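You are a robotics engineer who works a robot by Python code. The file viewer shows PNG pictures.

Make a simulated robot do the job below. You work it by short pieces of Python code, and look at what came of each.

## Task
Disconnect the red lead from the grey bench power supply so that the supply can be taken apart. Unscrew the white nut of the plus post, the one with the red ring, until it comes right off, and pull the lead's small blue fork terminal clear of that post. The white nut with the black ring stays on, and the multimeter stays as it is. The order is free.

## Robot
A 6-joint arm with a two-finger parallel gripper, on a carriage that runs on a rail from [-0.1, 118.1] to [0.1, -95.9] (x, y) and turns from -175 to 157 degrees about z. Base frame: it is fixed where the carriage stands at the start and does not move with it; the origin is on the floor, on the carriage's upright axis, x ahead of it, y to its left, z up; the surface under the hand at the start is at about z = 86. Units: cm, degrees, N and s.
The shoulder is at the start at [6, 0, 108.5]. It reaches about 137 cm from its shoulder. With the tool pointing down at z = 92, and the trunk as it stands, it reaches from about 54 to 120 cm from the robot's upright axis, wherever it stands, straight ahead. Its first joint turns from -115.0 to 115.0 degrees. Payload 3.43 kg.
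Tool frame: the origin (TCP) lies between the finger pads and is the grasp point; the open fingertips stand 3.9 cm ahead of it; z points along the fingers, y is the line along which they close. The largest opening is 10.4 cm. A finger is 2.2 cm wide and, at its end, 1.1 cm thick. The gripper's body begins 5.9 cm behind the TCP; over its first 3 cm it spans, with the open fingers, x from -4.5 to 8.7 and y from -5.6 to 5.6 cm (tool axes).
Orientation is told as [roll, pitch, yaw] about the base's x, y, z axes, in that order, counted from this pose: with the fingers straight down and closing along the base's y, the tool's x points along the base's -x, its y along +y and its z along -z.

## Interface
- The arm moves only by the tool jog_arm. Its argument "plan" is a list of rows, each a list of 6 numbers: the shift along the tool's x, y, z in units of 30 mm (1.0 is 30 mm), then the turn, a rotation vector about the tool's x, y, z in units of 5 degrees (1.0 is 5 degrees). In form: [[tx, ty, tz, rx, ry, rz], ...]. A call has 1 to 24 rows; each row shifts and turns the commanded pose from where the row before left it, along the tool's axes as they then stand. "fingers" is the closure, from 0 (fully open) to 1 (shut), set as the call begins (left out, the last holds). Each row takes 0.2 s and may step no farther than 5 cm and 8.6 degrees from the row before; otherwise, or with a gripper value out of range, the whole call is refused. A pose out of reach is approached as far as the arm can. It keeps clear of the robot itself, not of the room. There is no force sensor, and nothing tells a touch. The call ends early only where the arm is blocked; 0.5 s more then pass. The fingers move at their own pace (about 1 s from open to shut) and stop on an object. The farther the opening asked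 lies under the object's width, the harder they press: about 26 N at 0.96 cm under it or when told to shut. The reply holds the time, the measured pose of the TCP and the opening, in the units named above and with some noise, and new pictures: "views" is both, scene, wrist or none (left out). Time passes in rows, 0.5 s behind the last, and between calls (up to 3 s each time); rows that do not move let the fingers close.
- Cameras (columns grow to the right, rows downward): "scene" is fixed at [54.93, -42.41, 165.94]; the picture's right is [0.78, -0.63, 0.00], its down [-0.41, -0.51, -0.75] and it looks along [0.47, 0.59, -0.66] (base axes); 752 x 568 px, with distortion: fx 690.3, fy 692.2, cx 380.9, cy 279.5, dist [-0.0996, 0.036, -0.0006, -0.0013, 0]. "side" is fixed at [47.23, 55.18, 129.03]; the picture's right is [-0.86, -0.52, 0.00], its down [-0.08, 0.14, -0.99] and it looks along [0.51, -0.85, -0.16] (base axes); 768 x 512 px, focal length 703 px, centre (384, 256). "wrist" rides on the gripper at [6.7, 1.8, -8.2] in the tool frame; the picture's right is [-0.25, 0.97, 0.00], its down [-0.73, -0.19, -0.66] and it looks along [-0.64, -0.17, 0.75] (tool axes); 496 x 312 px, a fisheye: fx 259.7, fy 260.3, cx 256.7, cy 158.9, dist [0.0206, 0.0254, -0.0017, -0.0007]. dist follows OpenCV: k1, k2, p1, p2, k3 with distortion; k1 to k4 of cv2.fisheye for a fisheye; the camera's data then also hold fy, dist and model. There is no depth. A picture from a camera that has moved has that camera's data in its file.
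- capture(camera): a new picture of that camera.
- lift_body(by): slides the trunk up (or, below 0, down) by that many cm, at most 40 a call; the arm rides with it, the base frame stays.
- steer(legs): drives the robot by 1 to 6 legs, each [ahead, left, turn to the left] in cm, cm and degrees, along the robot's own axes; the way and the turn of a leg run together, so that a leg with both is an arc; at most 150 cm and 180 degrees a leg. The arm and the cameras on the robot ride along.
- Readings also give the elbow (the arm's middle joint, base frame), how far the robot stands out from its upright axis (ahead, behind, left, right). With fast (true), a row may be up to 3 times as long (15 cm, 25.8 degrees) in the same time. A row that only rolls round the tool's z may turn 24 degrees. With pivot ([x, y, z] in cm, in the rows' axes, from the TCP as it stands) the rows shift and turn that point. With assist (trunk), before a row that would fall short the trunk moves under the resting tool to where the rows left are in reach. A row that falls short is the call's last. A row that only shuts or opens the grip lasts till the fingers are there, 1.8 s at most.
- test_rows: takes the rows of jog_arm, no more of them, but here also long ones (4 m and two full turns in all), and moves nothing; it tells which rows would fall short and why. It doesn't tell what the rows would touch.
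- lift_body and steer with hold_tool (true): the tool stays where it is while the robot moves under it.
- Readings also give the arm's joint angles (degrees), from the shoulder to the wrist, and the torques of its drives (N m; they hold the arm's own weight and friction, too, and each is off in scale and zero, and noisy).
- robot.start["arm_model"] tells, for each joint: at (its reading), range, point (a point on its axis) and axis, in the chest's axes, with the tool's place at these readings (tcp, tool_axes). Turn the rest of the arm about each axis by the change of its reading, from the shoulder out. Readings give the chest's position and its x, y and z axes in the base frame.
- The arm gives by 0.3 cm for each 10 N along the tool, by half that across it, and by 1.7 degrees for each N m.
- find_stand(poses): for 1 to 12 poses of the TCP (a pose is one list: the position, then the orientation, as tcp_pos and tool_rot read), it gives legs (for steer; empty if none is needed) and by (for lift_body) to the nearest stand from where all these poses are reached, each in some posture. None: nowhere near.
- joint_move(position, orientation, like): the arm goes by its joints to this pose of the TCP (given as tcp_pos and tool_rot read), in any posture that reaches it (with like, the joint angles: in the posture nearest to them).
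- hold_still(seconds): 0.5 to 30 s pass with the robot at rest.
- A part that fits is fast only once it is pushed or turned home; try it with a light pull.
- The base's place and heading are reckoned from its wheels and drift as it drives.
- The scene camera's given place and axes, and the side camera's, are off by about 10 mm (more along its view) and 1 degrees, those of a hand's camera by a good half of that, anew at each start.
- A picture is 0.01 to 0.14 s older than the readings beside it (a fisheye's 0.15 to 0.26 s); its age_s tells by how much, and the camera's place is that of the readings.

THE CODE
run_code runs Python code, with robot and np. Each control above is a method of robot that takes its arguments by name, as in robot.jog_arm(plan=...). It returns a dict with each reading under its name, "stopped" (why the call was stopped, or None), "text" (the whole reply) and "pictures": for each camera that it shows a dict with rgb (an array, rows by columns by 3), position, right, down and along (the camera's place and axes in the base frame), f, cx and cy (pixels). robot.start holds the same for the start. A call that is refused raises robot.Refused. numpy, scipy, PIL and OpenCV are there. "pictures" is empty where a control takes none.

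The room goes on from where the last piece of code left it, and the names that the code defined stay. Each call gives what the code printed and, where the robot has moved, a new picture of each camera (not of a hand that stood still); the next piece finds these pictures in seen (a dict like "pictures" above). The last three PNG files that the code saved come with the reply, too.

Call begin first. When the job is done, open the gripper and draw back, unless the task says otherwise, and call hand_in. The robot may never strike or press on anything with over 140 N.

Request:
begin()

```text
The code runs in /workdir/runs/start0.
clock: 0.0
tcp_pos: [81.0, -3.26, 136.46]
tool_rot: [0.0, 0.0, 0.0]
finger_gap: 10.41
joint angles: [2.4, 22.4, 0.0, 89.1, 0.0, 68.4, -2.4]
joint torques: [-0.26, -51.52, -0.56, -13.18, 0.1, 0.31, 0.32]
elbow: [36.71, -1.1, 170.67]
trunk travel left (down, up): [-70.0, 29.0]
robot x, y, heading: [-0.01, -0.17, -0.1]
stands out: [86.3, 29.6, 141.1, 118.9]
chest position: [-0.09, -0.02, 108.4]
chest axes: [[1.0, 0.0, 0.0], [0.0, 1.0, 0.0], [0.0, 0.0, 1.0]]
at 0 s; pictures: scene, wrist, side
```

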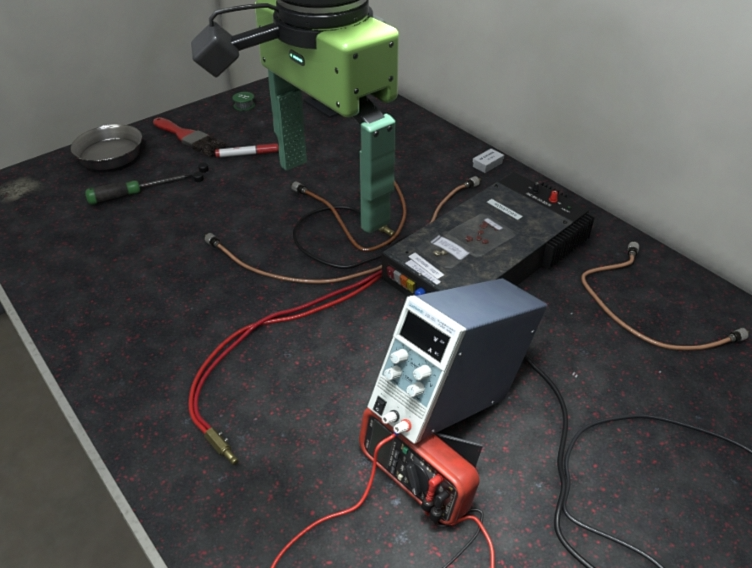

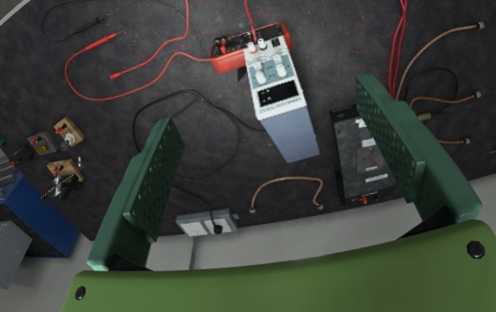

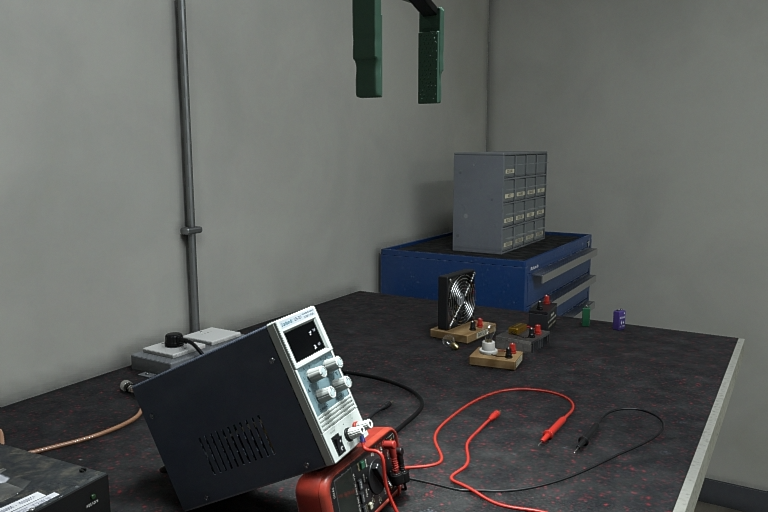

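```python
import numpy as np, cv2
from PIL import Image
print(robot.start.keys())
print(robot.start['arm_model'])
for k,v in robot.start['pictures'].items():
    print(k,{a:b for a,b in v.items() if a!='rgb'})
P=robot.start['pictures']
def crop(p,box,s,name):
    im=Image.fromarray(p['rgb'] if isinstance(p,dict) else p).crop(box)
    im=im.resize((int(im.width*s),int(im.height*s)),Image.LANCZOS); im.save(name)
crop(P['scene'],(330,270,530,560),4,'a.png')
crop(P['side'],(270,370,430,512),6,'b.png')
crop(P['wrist'],(190,0,330,170),6,'c.png')
```

```text
dict_keys(['stopped', 'text', 'clock', 'tcp_pos', 'tool_rot', 'finger_gap', 'joint angles', 'joint torques', 'elbow', 'trunk travel left (down, up)', 'robot x, y, heading', 'stands out', 'chest position', 'chest axes', 'pictures', 'arm_model'])
{'at': [2.42, 22.44, 0.0, 89.12, -0.01, 68.45, -2.42], 'range': [[-112.0, 112.0], [-18.0, 155.0], [0.0, 0.0], [2.0, 147.0], [-164.0, 164.0], [-115.0, 115.0], [-172.0, 172.0]], 'point': [[6.0, 0.0, -10.0], [6.0, 0.0, 0.0], [13.89, -0.33, 19.13], [36.6, -1.29, 62.01], [51.98, -1.95, 60.91], [81.05, -3.17, 49.42], [81.05, -3.18, 42.42]], 'axis': [[0.0, 0.0, -1.0], [0.0423, 0.9991, 0.0], [0.0, 0.0, 0.0], [0.0423, 0.9991, 0.0], [0.9293, -0.0393, -0.3673], [0.0422, 0.9991, -0.0001], [0.0, -0.0001, -1.0]], 'slides': [False, False, False, False, False, False, False], 'tcp': [81.05, -3.18, 27.97], 'tool_axes': [[-1.0, 0.0, 0.0], [0.0, 1.0, -0.0001], [0.0, -0.0001, -1.0]]}
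scene {'position': array([ 54.93, -42.41, 165.94]), 'right': array([ 0.7772, -0.6292,  0.    ]), 'down': array([-0.4137, -0.511 , -0.7535]), 'along': array([ 0.4741,  0.5856, -0.6575]), 'f': 690.3, 'cx': 380.9, 'cy': 279.5, 'fy': 692.2, 'dist': array([-0.0996,  0.036 , -0.0006, -0.0013,  0.    ]), 'model': 'radial', 'age_s': 0.059}
wrist {'position': array([ 74.34,  -1.36, 144.77]), 'right': array([ 2.520e-01,  9.677e-01, -2.000e-04]), 'down': array([ 0.7297, -0.1899,  0.6569]), 'along': array([ 0.6356, -0.1657, -0.754 ]), 'f': 259.7, 'cx': 256.7, 'cy': 158.9, 'fy': 260.3, 'dist': array([ 0.0206,  0.0254, -0.0017, -0.0007]), 'model': 'fisheye', 'age_s': 0.198}
side {'position': array([ 47.23,  55.18, 129.03]), 'right': array([-0.8564, -0.5163,  0.    ]), 'down': array([-0.0831,  0.1379, -0.987 ]), 'along': array([ 0.5095, -0.8452, -0.161 ]), 'f': 703.4, 'cx': 384.0, 'cy': 256.0, 'age_s': 0.089}
at 0 s; pictures: a.png, b.png, c.png
```

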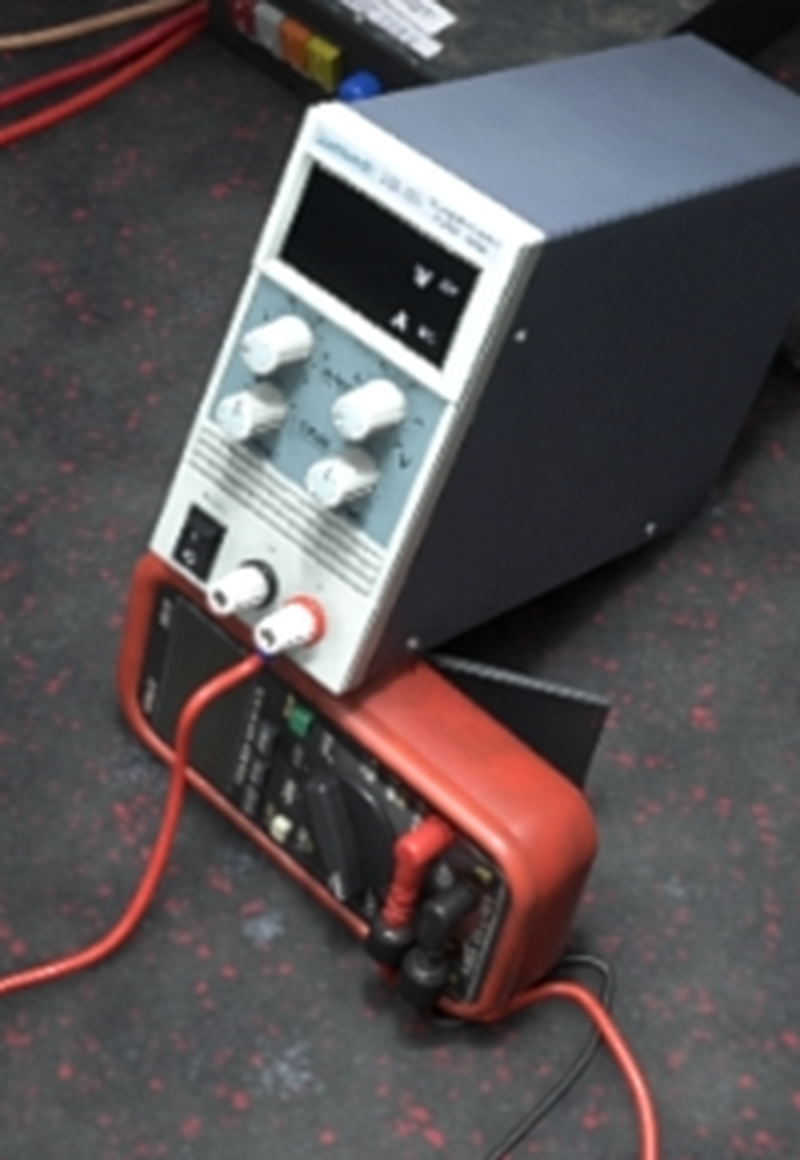

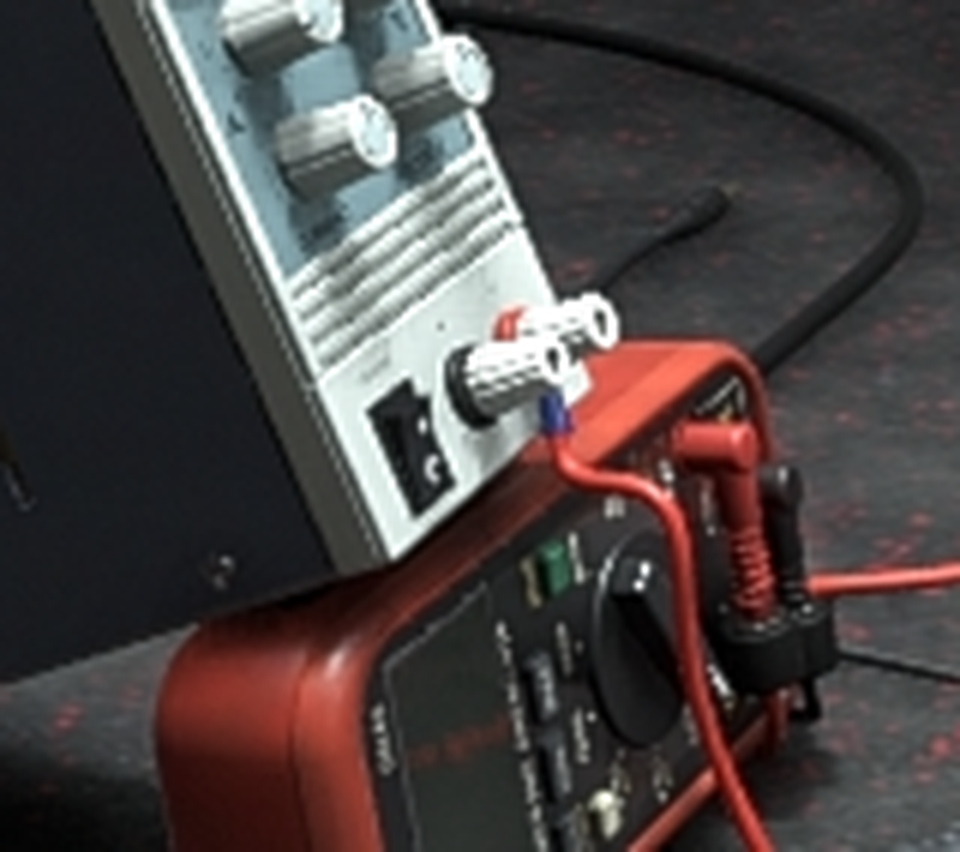

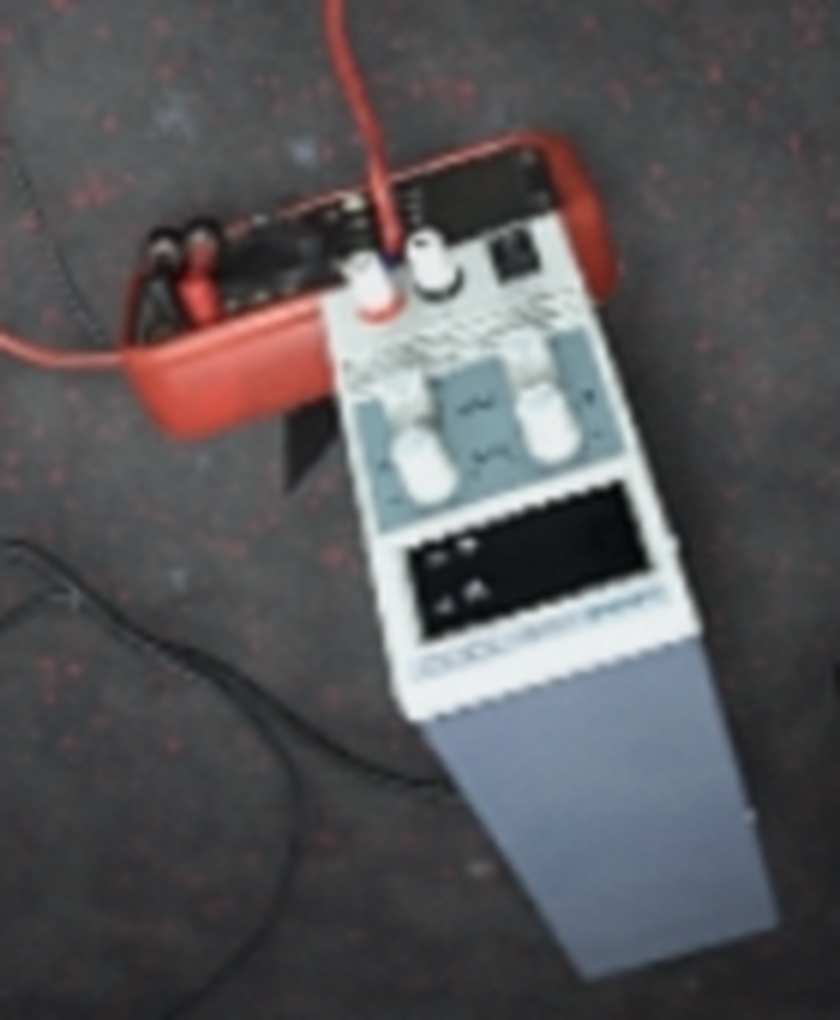

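```python
from scipy.spatial.transform import Rotation as Rot
from scipy.optimize import least_squares
np.set_printoptions(precision=3,suppress=True,linewidth=150)
def Kof(p): return np.array([[p['f'],0,p['cx']],[0,p.get('fy',p['f']),p['cy']],[0,0,1.]])
def Rc(p): return np.array([p['right'],p['down'],p['along']]).T
def ray(p,uv):
    pt=np.array(uv,float).reshape(1,1,2)
    m=p.get('model')
    if m=='fisheye': n=cv2.fisheye.undistortPoints(pt,Kof(p),np.array(p['dist'],float))
    elif m: n=cv2.undistortPoints(pt,Kof(p),np.array(p['dist'],float))
    else: n=cv2.undistortPoints(pt,Kof(p),None)
    d=Rc(p)@np.array([n[0,0,0],n[0,0,1],1]); return np.array(p['position'],float),d/np.linalg.norm(d)
def proj(p,X):
    X=np.atleast_2d(np.array(X,float)); Y=(X-p['position'])@Rc(p)
    m=p.get('model')
    if m=='fisheye':
        r=np.hypot(Y[:,0],Y[:,1]); th=np.arctan2(r,Y[:,2]); k=p['dist']
        td=th*(1+k[0]*th**2+k[1]*th**4+k[2]*th**6+k[3]*th**8)
        s=td/np.maximum(r,1e-9)
        return np.stack([p['f']*Y[:,0]*s+p['cx'],p['fy']*Y[:,1]*s+p['cy']],1)
    uv,_=cv2.projectPoints(Y.reshape(-1,1,3),np.zeros(3),np.zeros(3),Kof(p),np.array(p['dist'],float) if m else None)
    return uv.reshape(-1,2)
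def tri(obs):
    A=np.zeros((3,3));b=np.zeros(3);rs=[]
    for p,uv in obs:
        o,d=ray(p,uv);M=np.eye(3)-np.outer(d,d);A+=M;b+=M@o;rs.append((o,d))
    X=np.linalg.solve(A,b)
    return X,np.array([np.linalg.norm(np.cross(X-o,d)) for o,d in rs])
S,D,W=P['scene'],P['side'],P['wrist']
a=lambda x,y:(330+x/4-.5,270+y/4-.5)
b=lambda x,y:(270+x/6-.5,370+y/6-.5)
c=lambda x,y:(190+x/6-.5,y/6-.5)
pts={'redtip':[(S,a(270,636)),(D,b(598,322)),(W,c(362,262))],
'blktip':[(S,a(221,600)),(D,b(553,362)),(W,c(424,243))],
'blue':[(S,a(265,657)),(D,b(553,412)),(W,c(392,262))],
'BL':[(S,a(150,550)),(D,b(392,560)),(W,c(560,212))],
'BR':[(S,a(338,694)),(D,b(592,385)),(W,c(323,293))],
'TL':[(S,a(310,108)),(D,(277,322)),(W,c(692,612))],
'TR':[(S,a(530,240)),(D,(314,306)),(W,c(400,695))],
}
for k,v in pts.items(): print(k,*tri(v), tri(v[:2])[0])
```

```text
redtip [86.527 -5.656 99.43 ] [0.991 0.839 0.173] [86.614 -5.595 99.415]
blktip [86.314 -3.756 99.424] [0.941 0.879 0.108] [86.333 -3.676 99.416]
blue [87.054 -5.029 97.695] [0.723 0.734 0.014] [87.046 -5.024 97.695]
BL [86.885  0.378 97.268] [0.934 0.867 0.128] [86.894  0.478 97.269]
BR [87.753 -7.328 97.316] [1.    0.848 0.162] [87.848 -7.306 97.304]
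TL [ 93.536   0.964 111.413] [1.035 0.985 0.065] [ 93.551   1.007 111.417]
TR [ 94.536  -6.724 111.31 ] [1.211 0.906 0.351] [ 94.736  -6.844 111.379]
at 0 s; pictures: none, as the robot has not moved
```

```python
R0=np.diag([-1.,1,-1])
def rpy2R(r): return Rot.from_euler('xyz',r,degrees=True).as_matrix()@R0
def R2rpy(R): return Rot.from_matrix(R@R0).as_euler('xyz',degrees=True)
last=robot.start
def pose(r=None):
    r=r or last
    return np.array(r['tcp_pos'],float),rpy2R(r['tool_rot'])
cmd=[np.array([81.0,-3.26,136.46]),rpy2R([0,0,0])]
def rows_between(p0,Ra,p1,Rb,step=2.0,ang=6.0):
    rv=Rot.from_matrix(Ra.T@Rb).as_rotvec()
    n=int(max(1,np.ceil(np.linalg.norm(p1-p0)/step-1e-9),np.ceil(np.degrees(np.linalg.norm(rv))/ang-1e-9)))
    rows=[];R=Ra.copy()
    for i in range(n):
        t=R.T@((p1-p0)/n)
        rows.append(list(t/3.0)+list(np.degrees(rv)/n/5))
        R=R@Rot.from_rotvec(rv/n).as_matrix()
    return rows
def jog(rows,fingers=None,views=None):
    global last
    for i in range(0,len(rows),24):
        kw={}
        if fingers is not None: kw['fingers']=float(fingers)
        if views and i+24>=len(rows): kw['views']=views
        last=robot.jog_arm(plan=[[float(x) for x in r] for r in rows[i:i+24]],**kw)
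        if last['stopped']:
            print('STOPPED',last['stopped'],last['text']); raise RuntimeError('stopped')
    return last
def goto(p,R,step=2.0,ang=6.0,fingers=None,views=None,frm=None):
    p0,Ra=frm if frm is not None else cmd
    r=jog(rows_between(p0,Ra,np.array(p,float),R,step,ang),fingers,views)
    cmd[0]=np.array(p,float);cmd[1]=R.copy()
    return r
def err():
    p,R=pose(); return p-cmd[0],np.degrees(Rot.from_matrix(cmd[1].T@R).as_rotvec())
def show(): print('t',last['clock'],'tcp',last['tcp_pos'],'rot',last['tool_rot'],'gap',last['finger_gap'],'q',last['joint angles'],'err',*err())
C={k:tri(v)[0] for k,v in pts.items()}
er=(C['BR']-C['BL']+C['TR']-C['TL']);er[2]=0;er/=np.linalg.norm(er)
eu=(C['TL']-C['BL']+C['TR']-C['BR']);eu-=er*(eu@er);eu/=np.linalg.norm(eu)
en=np.cross(er,eu);print(er,eu,en)
tip=C['redtip']
def Rtool(phi):
    # phi: direction of the tool's x (camera side) on the panel, ccw as seen from the front, 0 = panel right
    x=np.cos(np.radians(phi))*er+np.sin(np.radians(phi))*eu; z=-en
    return np.array([x,np.cross(z,x),z]).T
R1=Rtool(-90);p1=tip+en*13.9
print(p1,R2rpy(R1))
pm=np.array([72,-6,125.])
rows=rows_between(*cmd,pm,R1)+rows_between(pm,R1,p1,R1)
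print(len(rows));print(robot.test_rows(plan=rows)['text'])
```

```text
[ 0.12  -0.993  0.   ] [0.429 0.052 0.902] [-0.895 -0.109  0.432]
[ 74.083  -7.165 105.435] [ -0.    -64.403   6.915]
21
would fall short: row 16, 18, 20 (row 16: joint 6 at its end (1 is at the shoulder); short by 2.1 cm and 1.0 degrees; another posture of the arm reaches the last pose; with assist the robot looks for a place from which the rows are in reach)
at 0 s; pictures: scene, wrist, side
```

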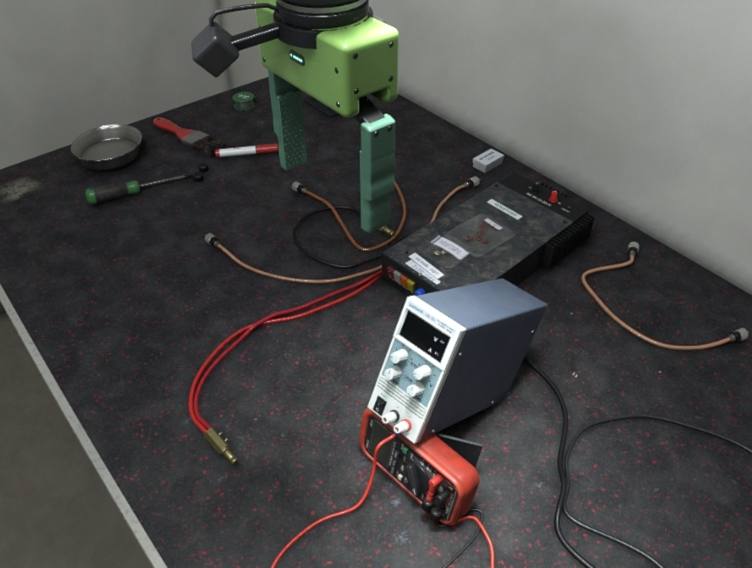

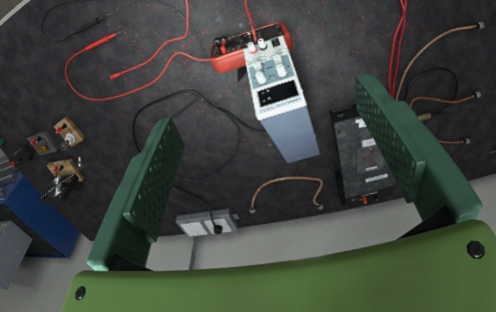

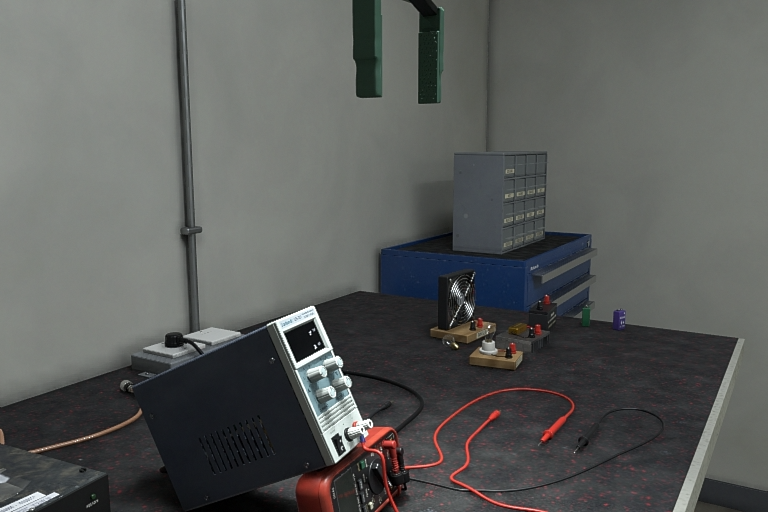

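```python
AM=robot.start['arm_model']
def fk(q,chest=None,allp=False):
    chest=np.array(chest if chest is not None else last['chest position'],float)
    T=np.eye(4);P_=[]
    for i in range(7):
        ax=np.array(AM['axis'][i],float)
        P_.append(T[:3,:3]@np.array(AM['point'][i])+T[:3,3]+chest)
        if np.linalg.norm(ax)<.5: continue
        R=Rot.from_rotvec(ax/np.linalg.norm(ax)*np.radians(q[i]-AM['at'][i])).as_matrix()
        M=np.eye(4);M[:3,:3]=R;M[:3,3]=np.array(AM['point'][i])-R@np.array(AM['point'][i]);T=T@M
    p=T[:3,:3]@np.array(AM['tcp'])+T[:3,3]+chest;R=T[:3,:3]@np.array(AM['tool_axes']).T
    return (p,R,P_) if allp else (p,R)
def ik(p,R,q0,chest=None):
    idx=[0,1,3,4,5,6]
    def f(x):
        q=np.zeros(7);q[idx]=x;a,B=fk(q,chest)
        return np.r_[a-p,30*Rot.from_matrix(R.T@B).as_rotvec()]
    s=least_squares(f,np.array(q0,float)[idx]);q=np.zeros(7);q[idx]=s.x;return q,s.cost
for ch in ([0,0,108.4],[0,0,90],[0,0,125],[0,-15,108.4],[0,-15,120]):
  for d in (13.9,3):
    q,cst=ik(tip+en*d,R1,[0,20,0,130,0,-50,0],ch);print(ch,d,q,round(cst,3))
print(robot.find_stand(poses=[list(p1)+list(R2rpy(R1))])['text'])
```

```text
[0, 0, 108.4] 13.9 [ 10.987  37.006   0.    143.1   -17.894 -64.494  -0.037] 0.0
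[0, 0, 108.4] 3 [  8.062  43.302   0.    131.837 -15.665 -59.704   1.452] 0.0
[0, 0, 90] 13.9 [ 10.987  18.007   0.    136.41  -25.272 -40.503  11.795] 0.0
[0, 0, 90] 3 [  8.062  26.777   0.    127.72  -21.228 -40.079   9.953] 0.0
[0, 0, 125] 13.9 [ 10.987  55.89    0.    142.287 -16.272 -81.78   -5.562] 0.0
[0, 0, 125] 3 [  8.062  59.376   0.    129.508 -14.112 -72.992  -2.394] 0.0
[0, -15, 108.4] 13.9 [ -6.432  36.942   0.    143.844  -0.485 -65.179  -0.012] 0.0
[0, -15, 108.4] 3 [ -6.513  43.265   0.    132.096  -0.425 -59.753   0.033] 0.0
[0, -15, 120] 13.9 [ -6.432  50.396   0.    143.99   -0.45  -78.778  -0.128] 0.0
[0, -15, 120] 3 [ -6.513  54.565   0.    131.065  -0.391 -70.021  -0.047] 0.0
legs: []
by: 0.0
at 0 s; pictures: scene, wrist, side
```

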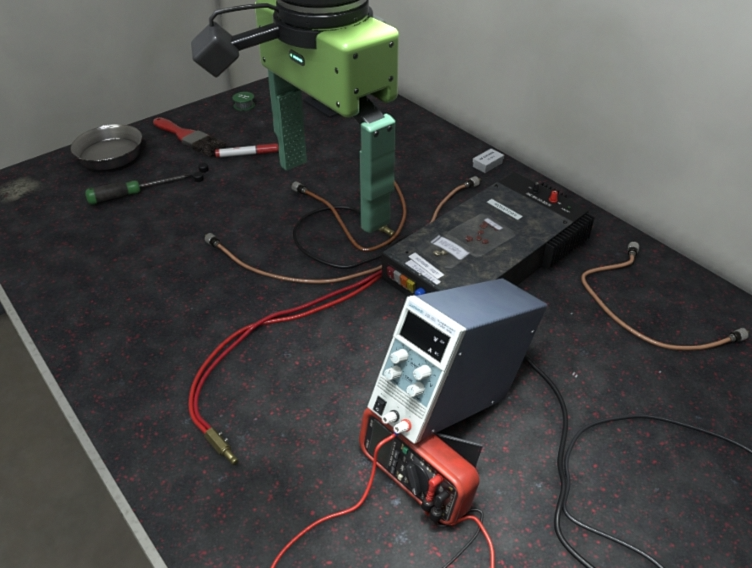

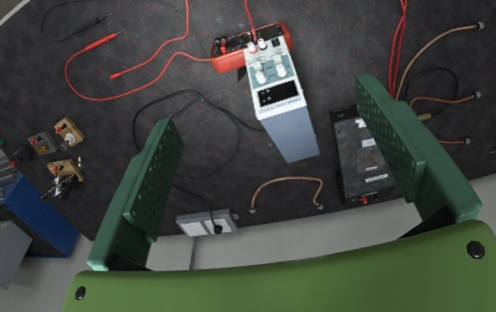

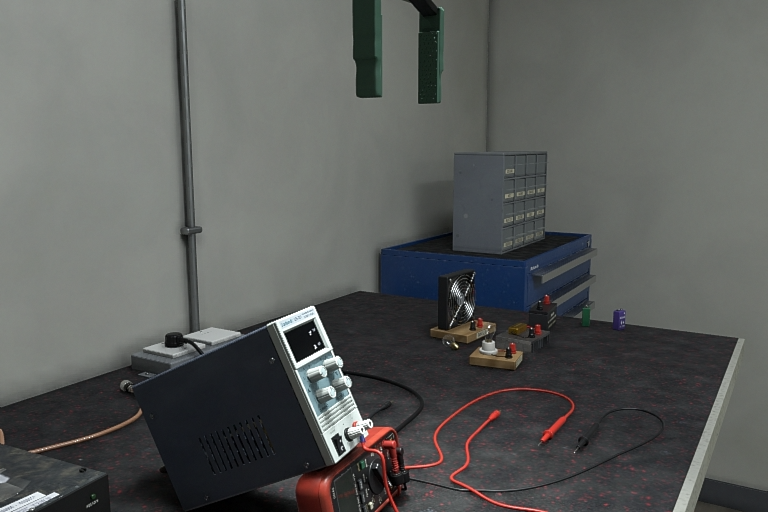

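```python
pm=np.array([76,-7,122.])
q,_=ik(pm,R1,[0,20,0,130,0,-50,0]);print(q)
last=robot.joint_move(position=[float(x) for x in pm],orientation=[float(x) for x in R2rpy(R1)],like=[float(x) for x in q])
cmd=[pm.copy(),R1.copy()];show();print(last['chest position'])
print(robot.test_rows(plan=rows_between(*cmd,p1,R1))['text'])
```

```text
[ 10.362  20.642   0.    135.195 -23.755 -41.685  10.534]
t 4.7 tcp [76.11, -7.05, 121.91] rot [0.3, -64.6, 6.6] gap 10.41 q [10.4, 20.7, 0.0, 135.3, -23.6, -42.0, 10.4] err [ 0.11 -0.05 -0.09] [-0.016 -0.198  0.135]
[-0.07, -0.03, 108.4]
every row is in reach
at 5 s; pictures: scene, wrist, side
```

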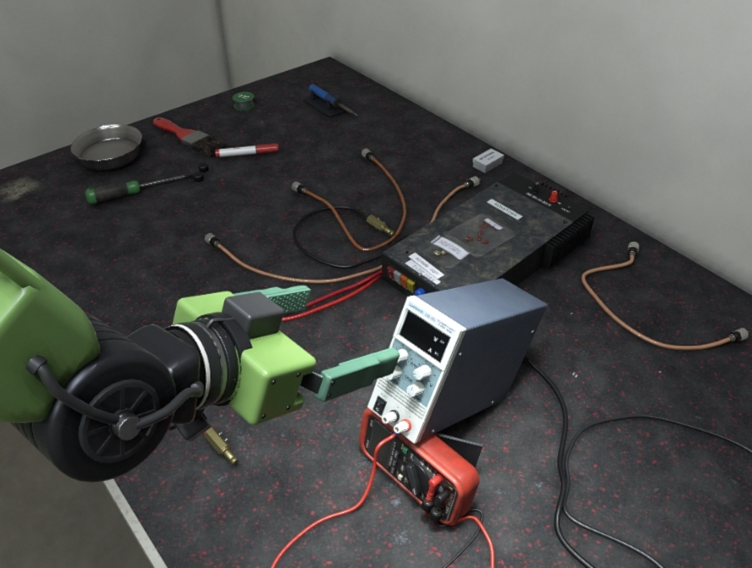

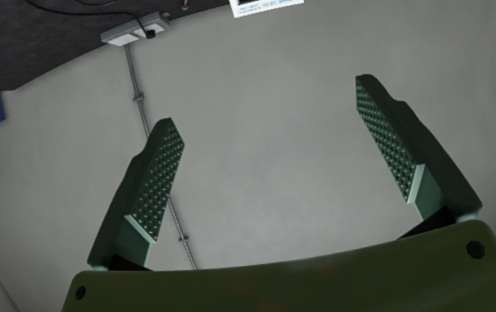

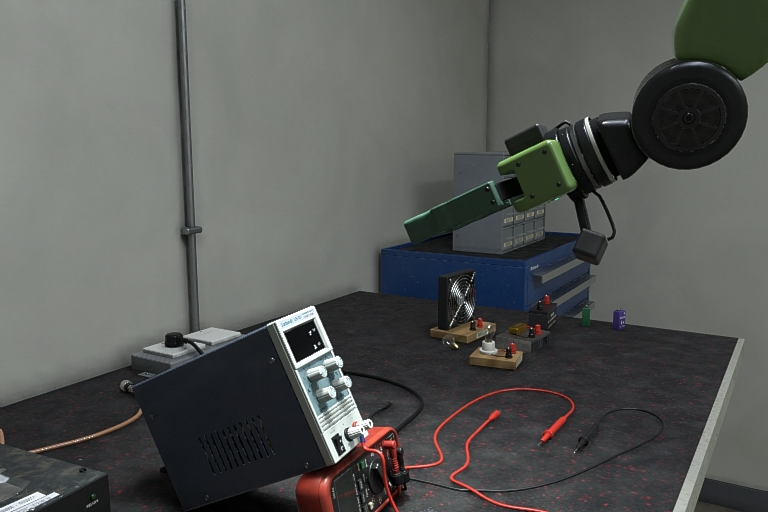

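```python
shots=[]
def snap(tag,cams=('wrist',)):
    global last
    out={'tag':tag,'cmd':(cmd[0].copy(),cmd[1].copy())}
    for c_ in cams:
        r=robot.capture(camera=c_); out[c_]=r['pictures'][c_]
        if 'tcp_pos' in r: out['pose']=pose(r); out['gap']=r['finger_gap']; out['q']=r['joint angles']
    shots.append(out); return out
goto(p1,R1);show()
last=robot.hold_still(seconds=0.5)
s=snap('a-90',('wrist','scene','side'));print(s.keys())
crop(s['wrist'],(0,0,496,312),2.5,'a.png')
goto(p1,Rtool(0),ang=8);last=robot.hold_still(seconds=0.5);show()
s=snap('a0',('wrist','scene','side'))
crop(s['wrist'],(0,0,496,312),2.5,'b.png')
```

```text
t 6.9 tcp [74.09, -7.07, 105.65] rot [0.2, -64.5, 6.7] gap 10.41 q [10.9, 37.1, 0.0, 143.2, -17.7, -64.8, 0.0] err [0.007 0.095 0.215] [-0.006 -0.098  0.092]
dict_keys(['tag', 'cmd', 'wrist', 'scene', 'side'])
t 10.7 tcp [74.08, -7.23, 105.55] rot [-64.5, -0.1, 97.1] gap 10.41 q [11.1, 37.1, 0.0, 143.1, -18.2, -64.7, -89.9] err [-0.003 -0.065  0.115] [ 0.097 -0.21   0.01 ]
at 11 s; pictures: scene, wrist, side, a.png, b.png
```

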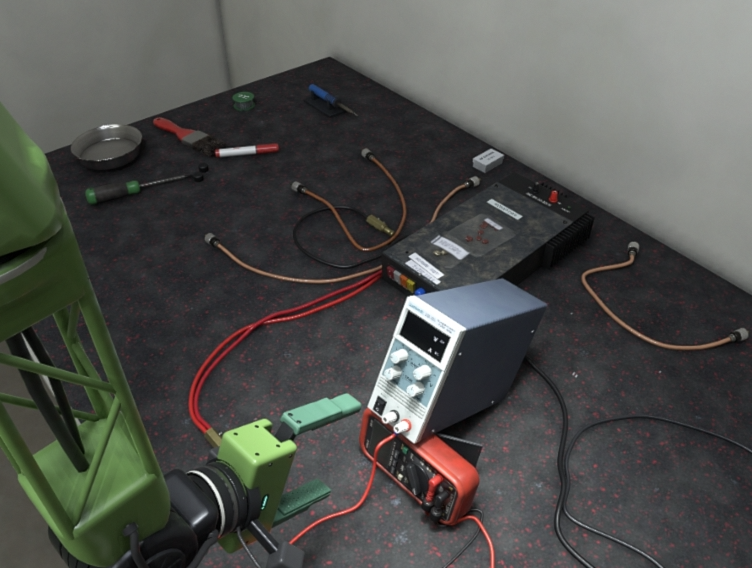

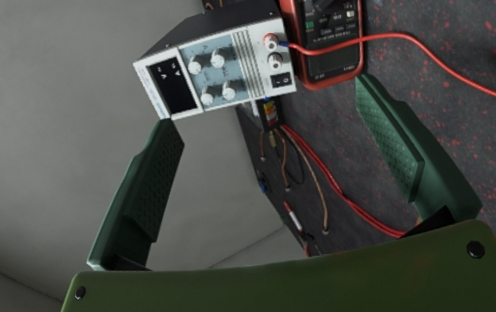

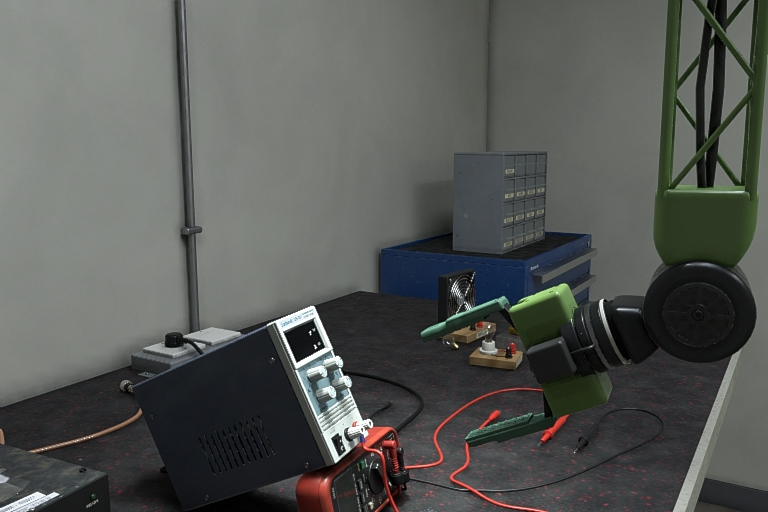

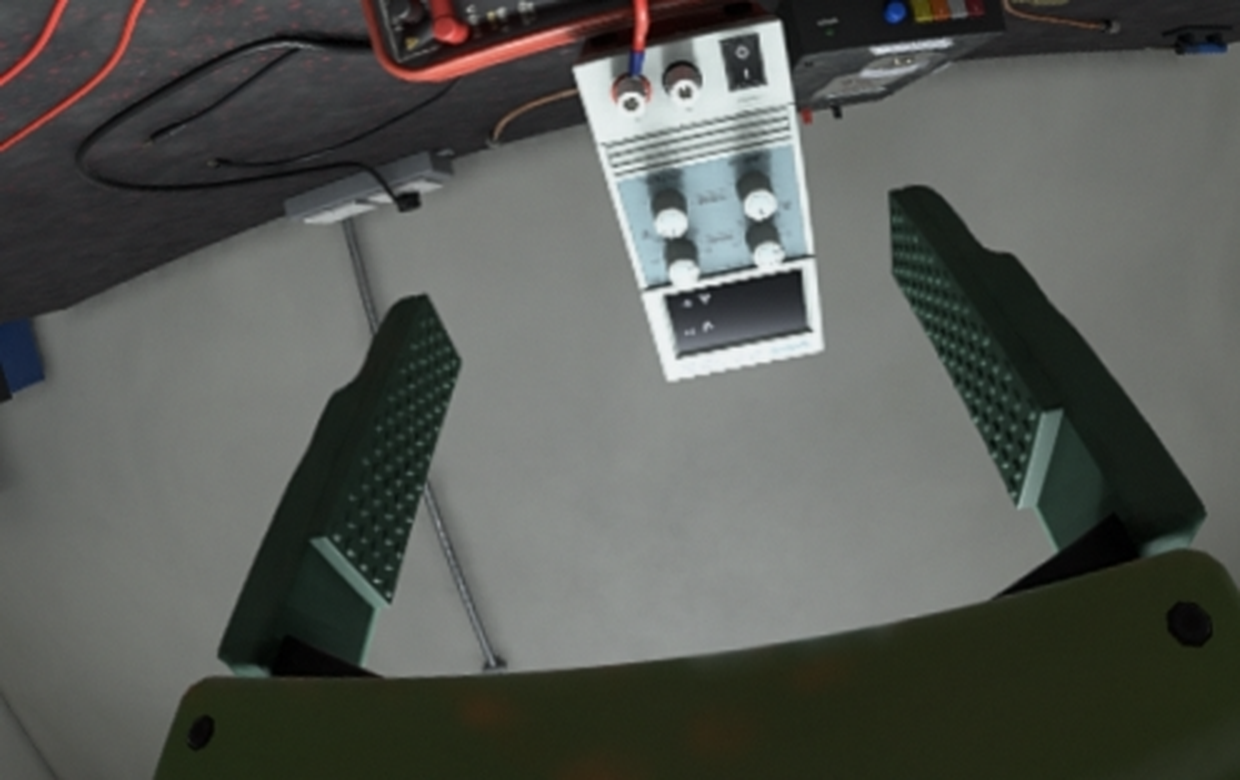

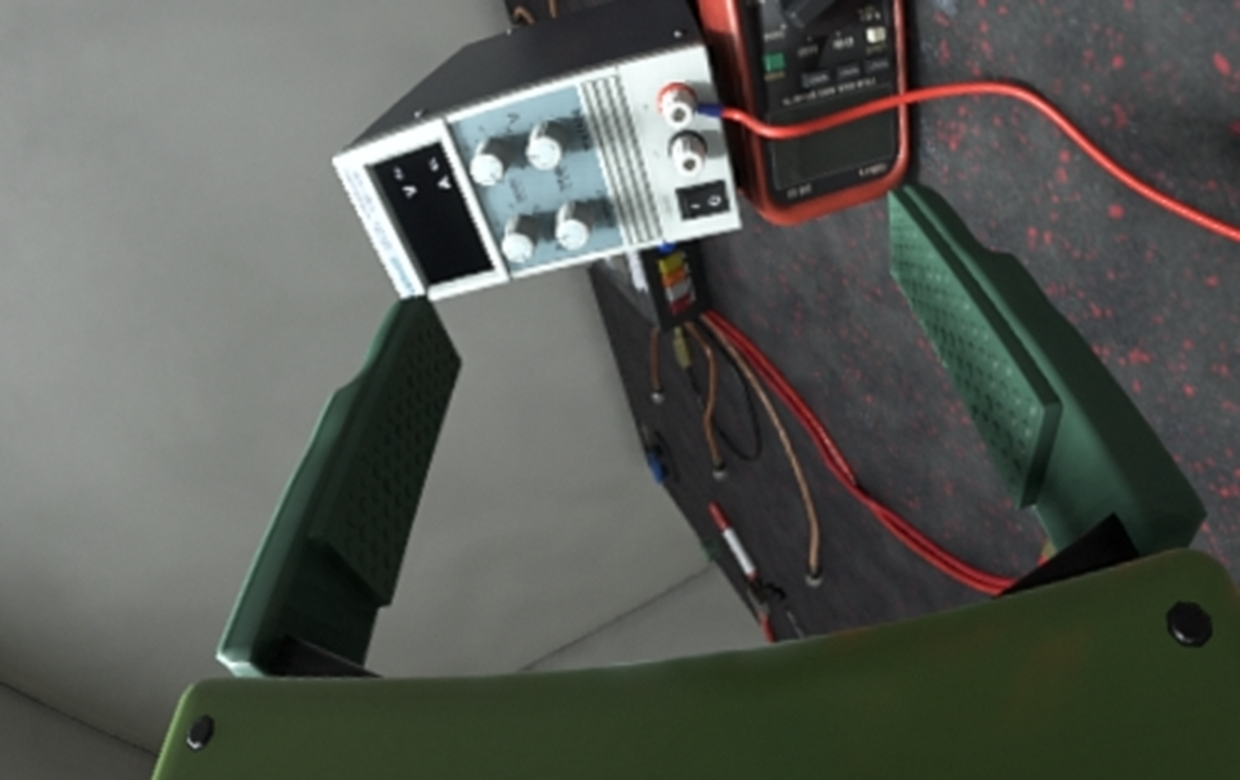

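```python
def clo(g): return float(np.clip(1-g/10.41,0,1))
p2=tip+en*8.4
goto(p1,Rtool(0),fingers=clo(2.2));last=robot.hold_still(seconds=1)
for phi in (0,60,-45,-90,-135,-180,-225):
    goto(p2,Rtool(phi),ang=8,step=1.5);last=robot.hold_still(seconds=0.7);show()
    s=snap('b%d'%phi,('wrist','scene','side'))
ims=[s['wrist']['rgb'][0:200,150:400] for s in shots[2:]]
ims.append(np.zeros_like(ims[0]))
M=np.vstack([np.hstack(ims[:4]),np.hstack(ims[4:])])
crop(M,(0,0,1000,400),1.8,'a.png')
```

```text
t 14.6 tcp [78.92, -6.54, 103.03] rot [-64.3, -0.2, 97.0] gap 2.25 q [9.5, 40.3, 0.0, 137.6, -16.9, -62.4, -89.1] err [-0.087  0.028 -0.029] [-0.103 -0.163  0.143]
t 17.3 tcp [79.03, -6.61, 103.05] rot [-46.6, 51.4, 133.2] gap 2.25 q [9.3, 40.3, 0.0, 137.6, -16.3, -62.7, -149.3] err [ 0.023 -0.042 -0.009] [-0.034  0.268  0.192]
t 21.2 tcp [78.92, -6.51, 103.02] rot [-55.8, -39.6, 73.7] gap 2.25 q [9.5, 40.3, 0.0, 137.5, -16.9, -62.2, -44.2] err [-0.087  0.058 -0.039] [-0.179 -0.085 -0.083]
t 23.6 tcp [78.91, -6.5, 103.02] rot [-0.3, -64.6, 7.2] gap 2.25 q [9.4, 40.4, 0.0, 137.6, -16.6, -62.7, 0.5] err [-0.097  0.068 -0.039] [ 0.043 -0.198 -0.122]
t 26.0 tcp [78.95, -6.44, 103.08] rot [55.8, -39.9, -59.8] gap 2.25 q [9.3, 40.3, 0.0, 137.6, -16.2, -62.6, 45.4] err [-0.057  0.128  0.021] [ 0.134 -0.208 -0.196]
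t 28.3 tcp [79.06, -6.51, 103.04] rot [64.6, -0.1, -82.9] gap 2.25 q [9.5, 40.3, 0.0, 137.5, -16.8, -62.4, 90.6] err [ 0.053  0.058 -0.019] [-0.198  0.124 -0.17 ]
t 30.6 tcp [78.92, -6.54, 103.1] rot [56.2, 39.6, -106.2] gap 2.25 q [9.4, 40.4, 0.0, 137.6, -16.6, -62.7, 135.5] err [-0.087  0.028  0.041] [-0.157  0.149 -0.126]
at 31 s; pictures: scene, wrist, side, a.png
```

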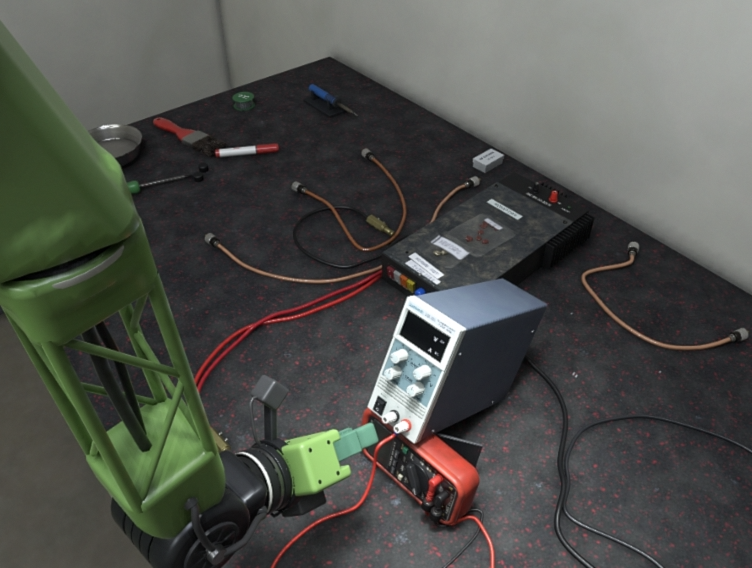

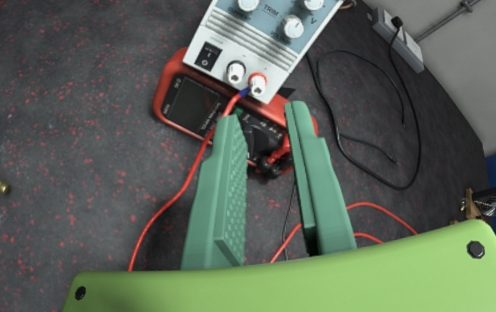

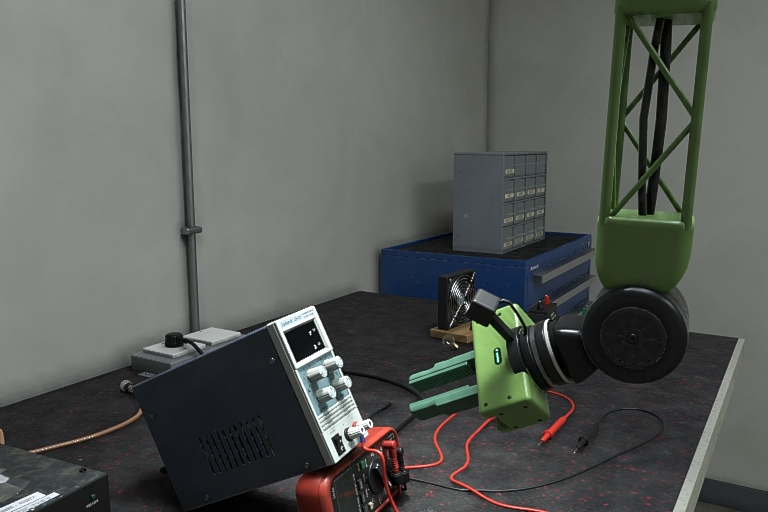

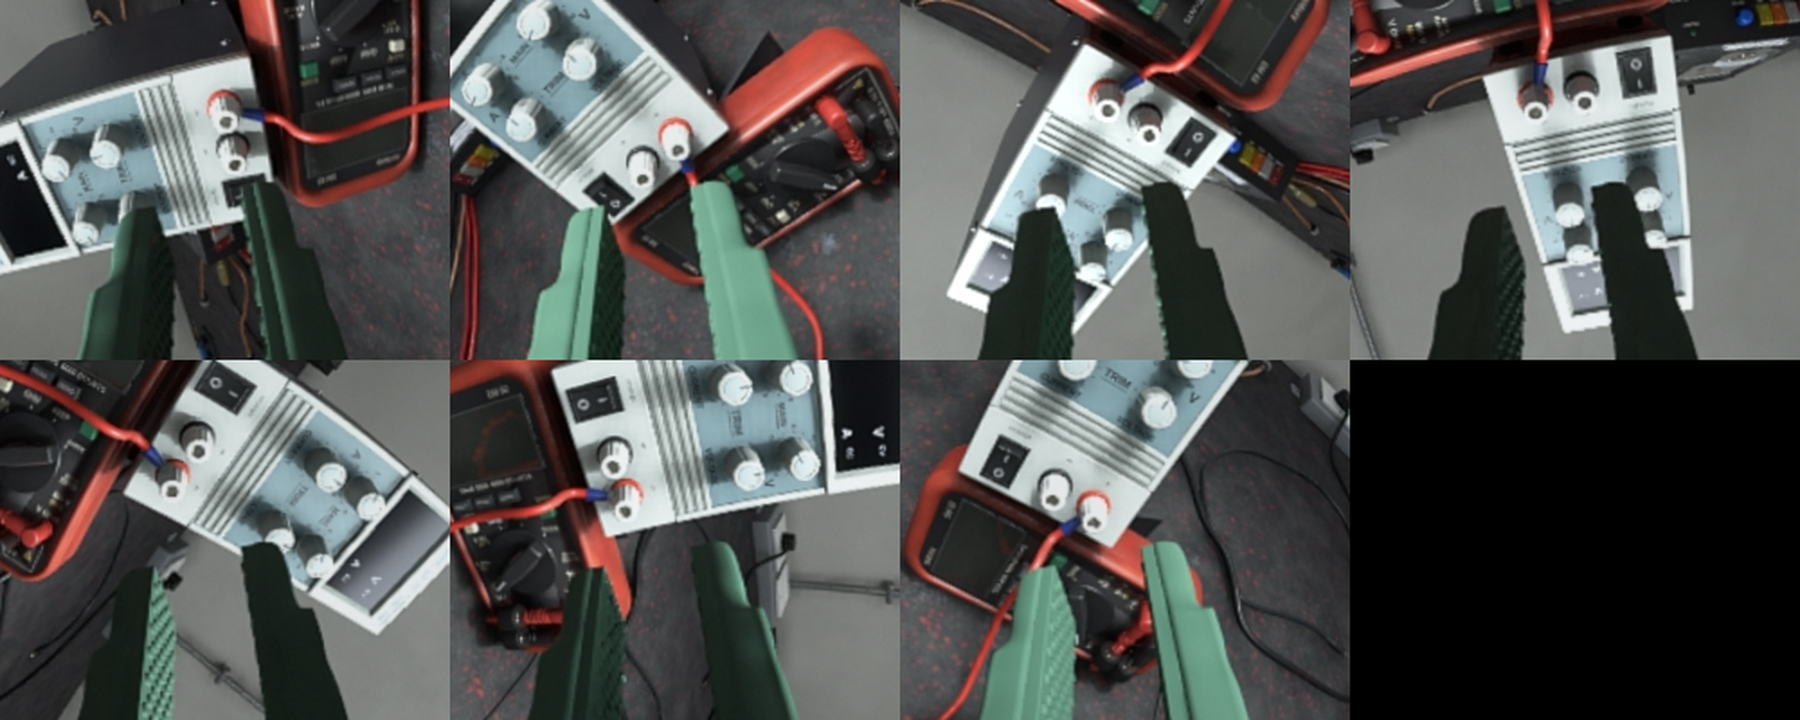

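```python
from PIL import ImageDraw
def tile(img,box,s,grid=10,marks=None):
    im=Image.fromarray(img).crop(box);im=im.resize((int(im.width*s),int(im.height*s)),Image.BICUBIC)
    d=ImageDraw.Draw(im)
    if grid:
        for x in range(-(-box[0]//grid)*grid,box[2],grid):
            X=(x+.5-box[0])*s;d.line([X,0,X,6],fill='yellow');d.text((X+1,6),str(x),fill='yellow')
        for y in range(-(-box[1]//grid)*grid,box[3],grid):
            Y=(y+.5-box[1])*s;d.line([0,Y,6,Y],fill='yellow');d.text((7,Y-5),str(y),fill='yellow')
    if marks is not None:
        for u,v in marks:
            X=(u+.5-box[0])*s;Y=(v+.5-box[1])*s;d.ellipse([X-1.5,Y-1.5,X+1.5,Y+1.5],fill='magenta')
    return np.array(im)
ims=[tile(s['wrist']['rgb'],(205,10,325,130),5,0) for s in shots]
Image.fromarray(np.vstack([np.hstack(ims[:3]),np.hstack(ims[3:6])])).save('a.png')
Image.fromarray(np.hstack(ims[6:9])).save('b.png')
for s in shots: print(s['tag'],proj(s['wrist'],[C['redtip'],C['blktip']]).ravel())
```

```text
a-90 [253.886  50.217 275.328  45.015]
a0 [256.059  50.529 261.418  69.879]
b0 [256.776  72.424 263.499  96.088]
b60 [258.301  73.42  239.071  90.966]
b-45 [256.461  73.256 279.833  85.975]
b-90 [255.48   74.491 282.692  68.265]
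b-135 [255.443  75.795 270.231  53.022]
b-180 [255.813  75.563 248.41   49.725]
b-225 [257.467  74.955 232.97   61.967]
at 31 s; pictures: a.png, b.png
```

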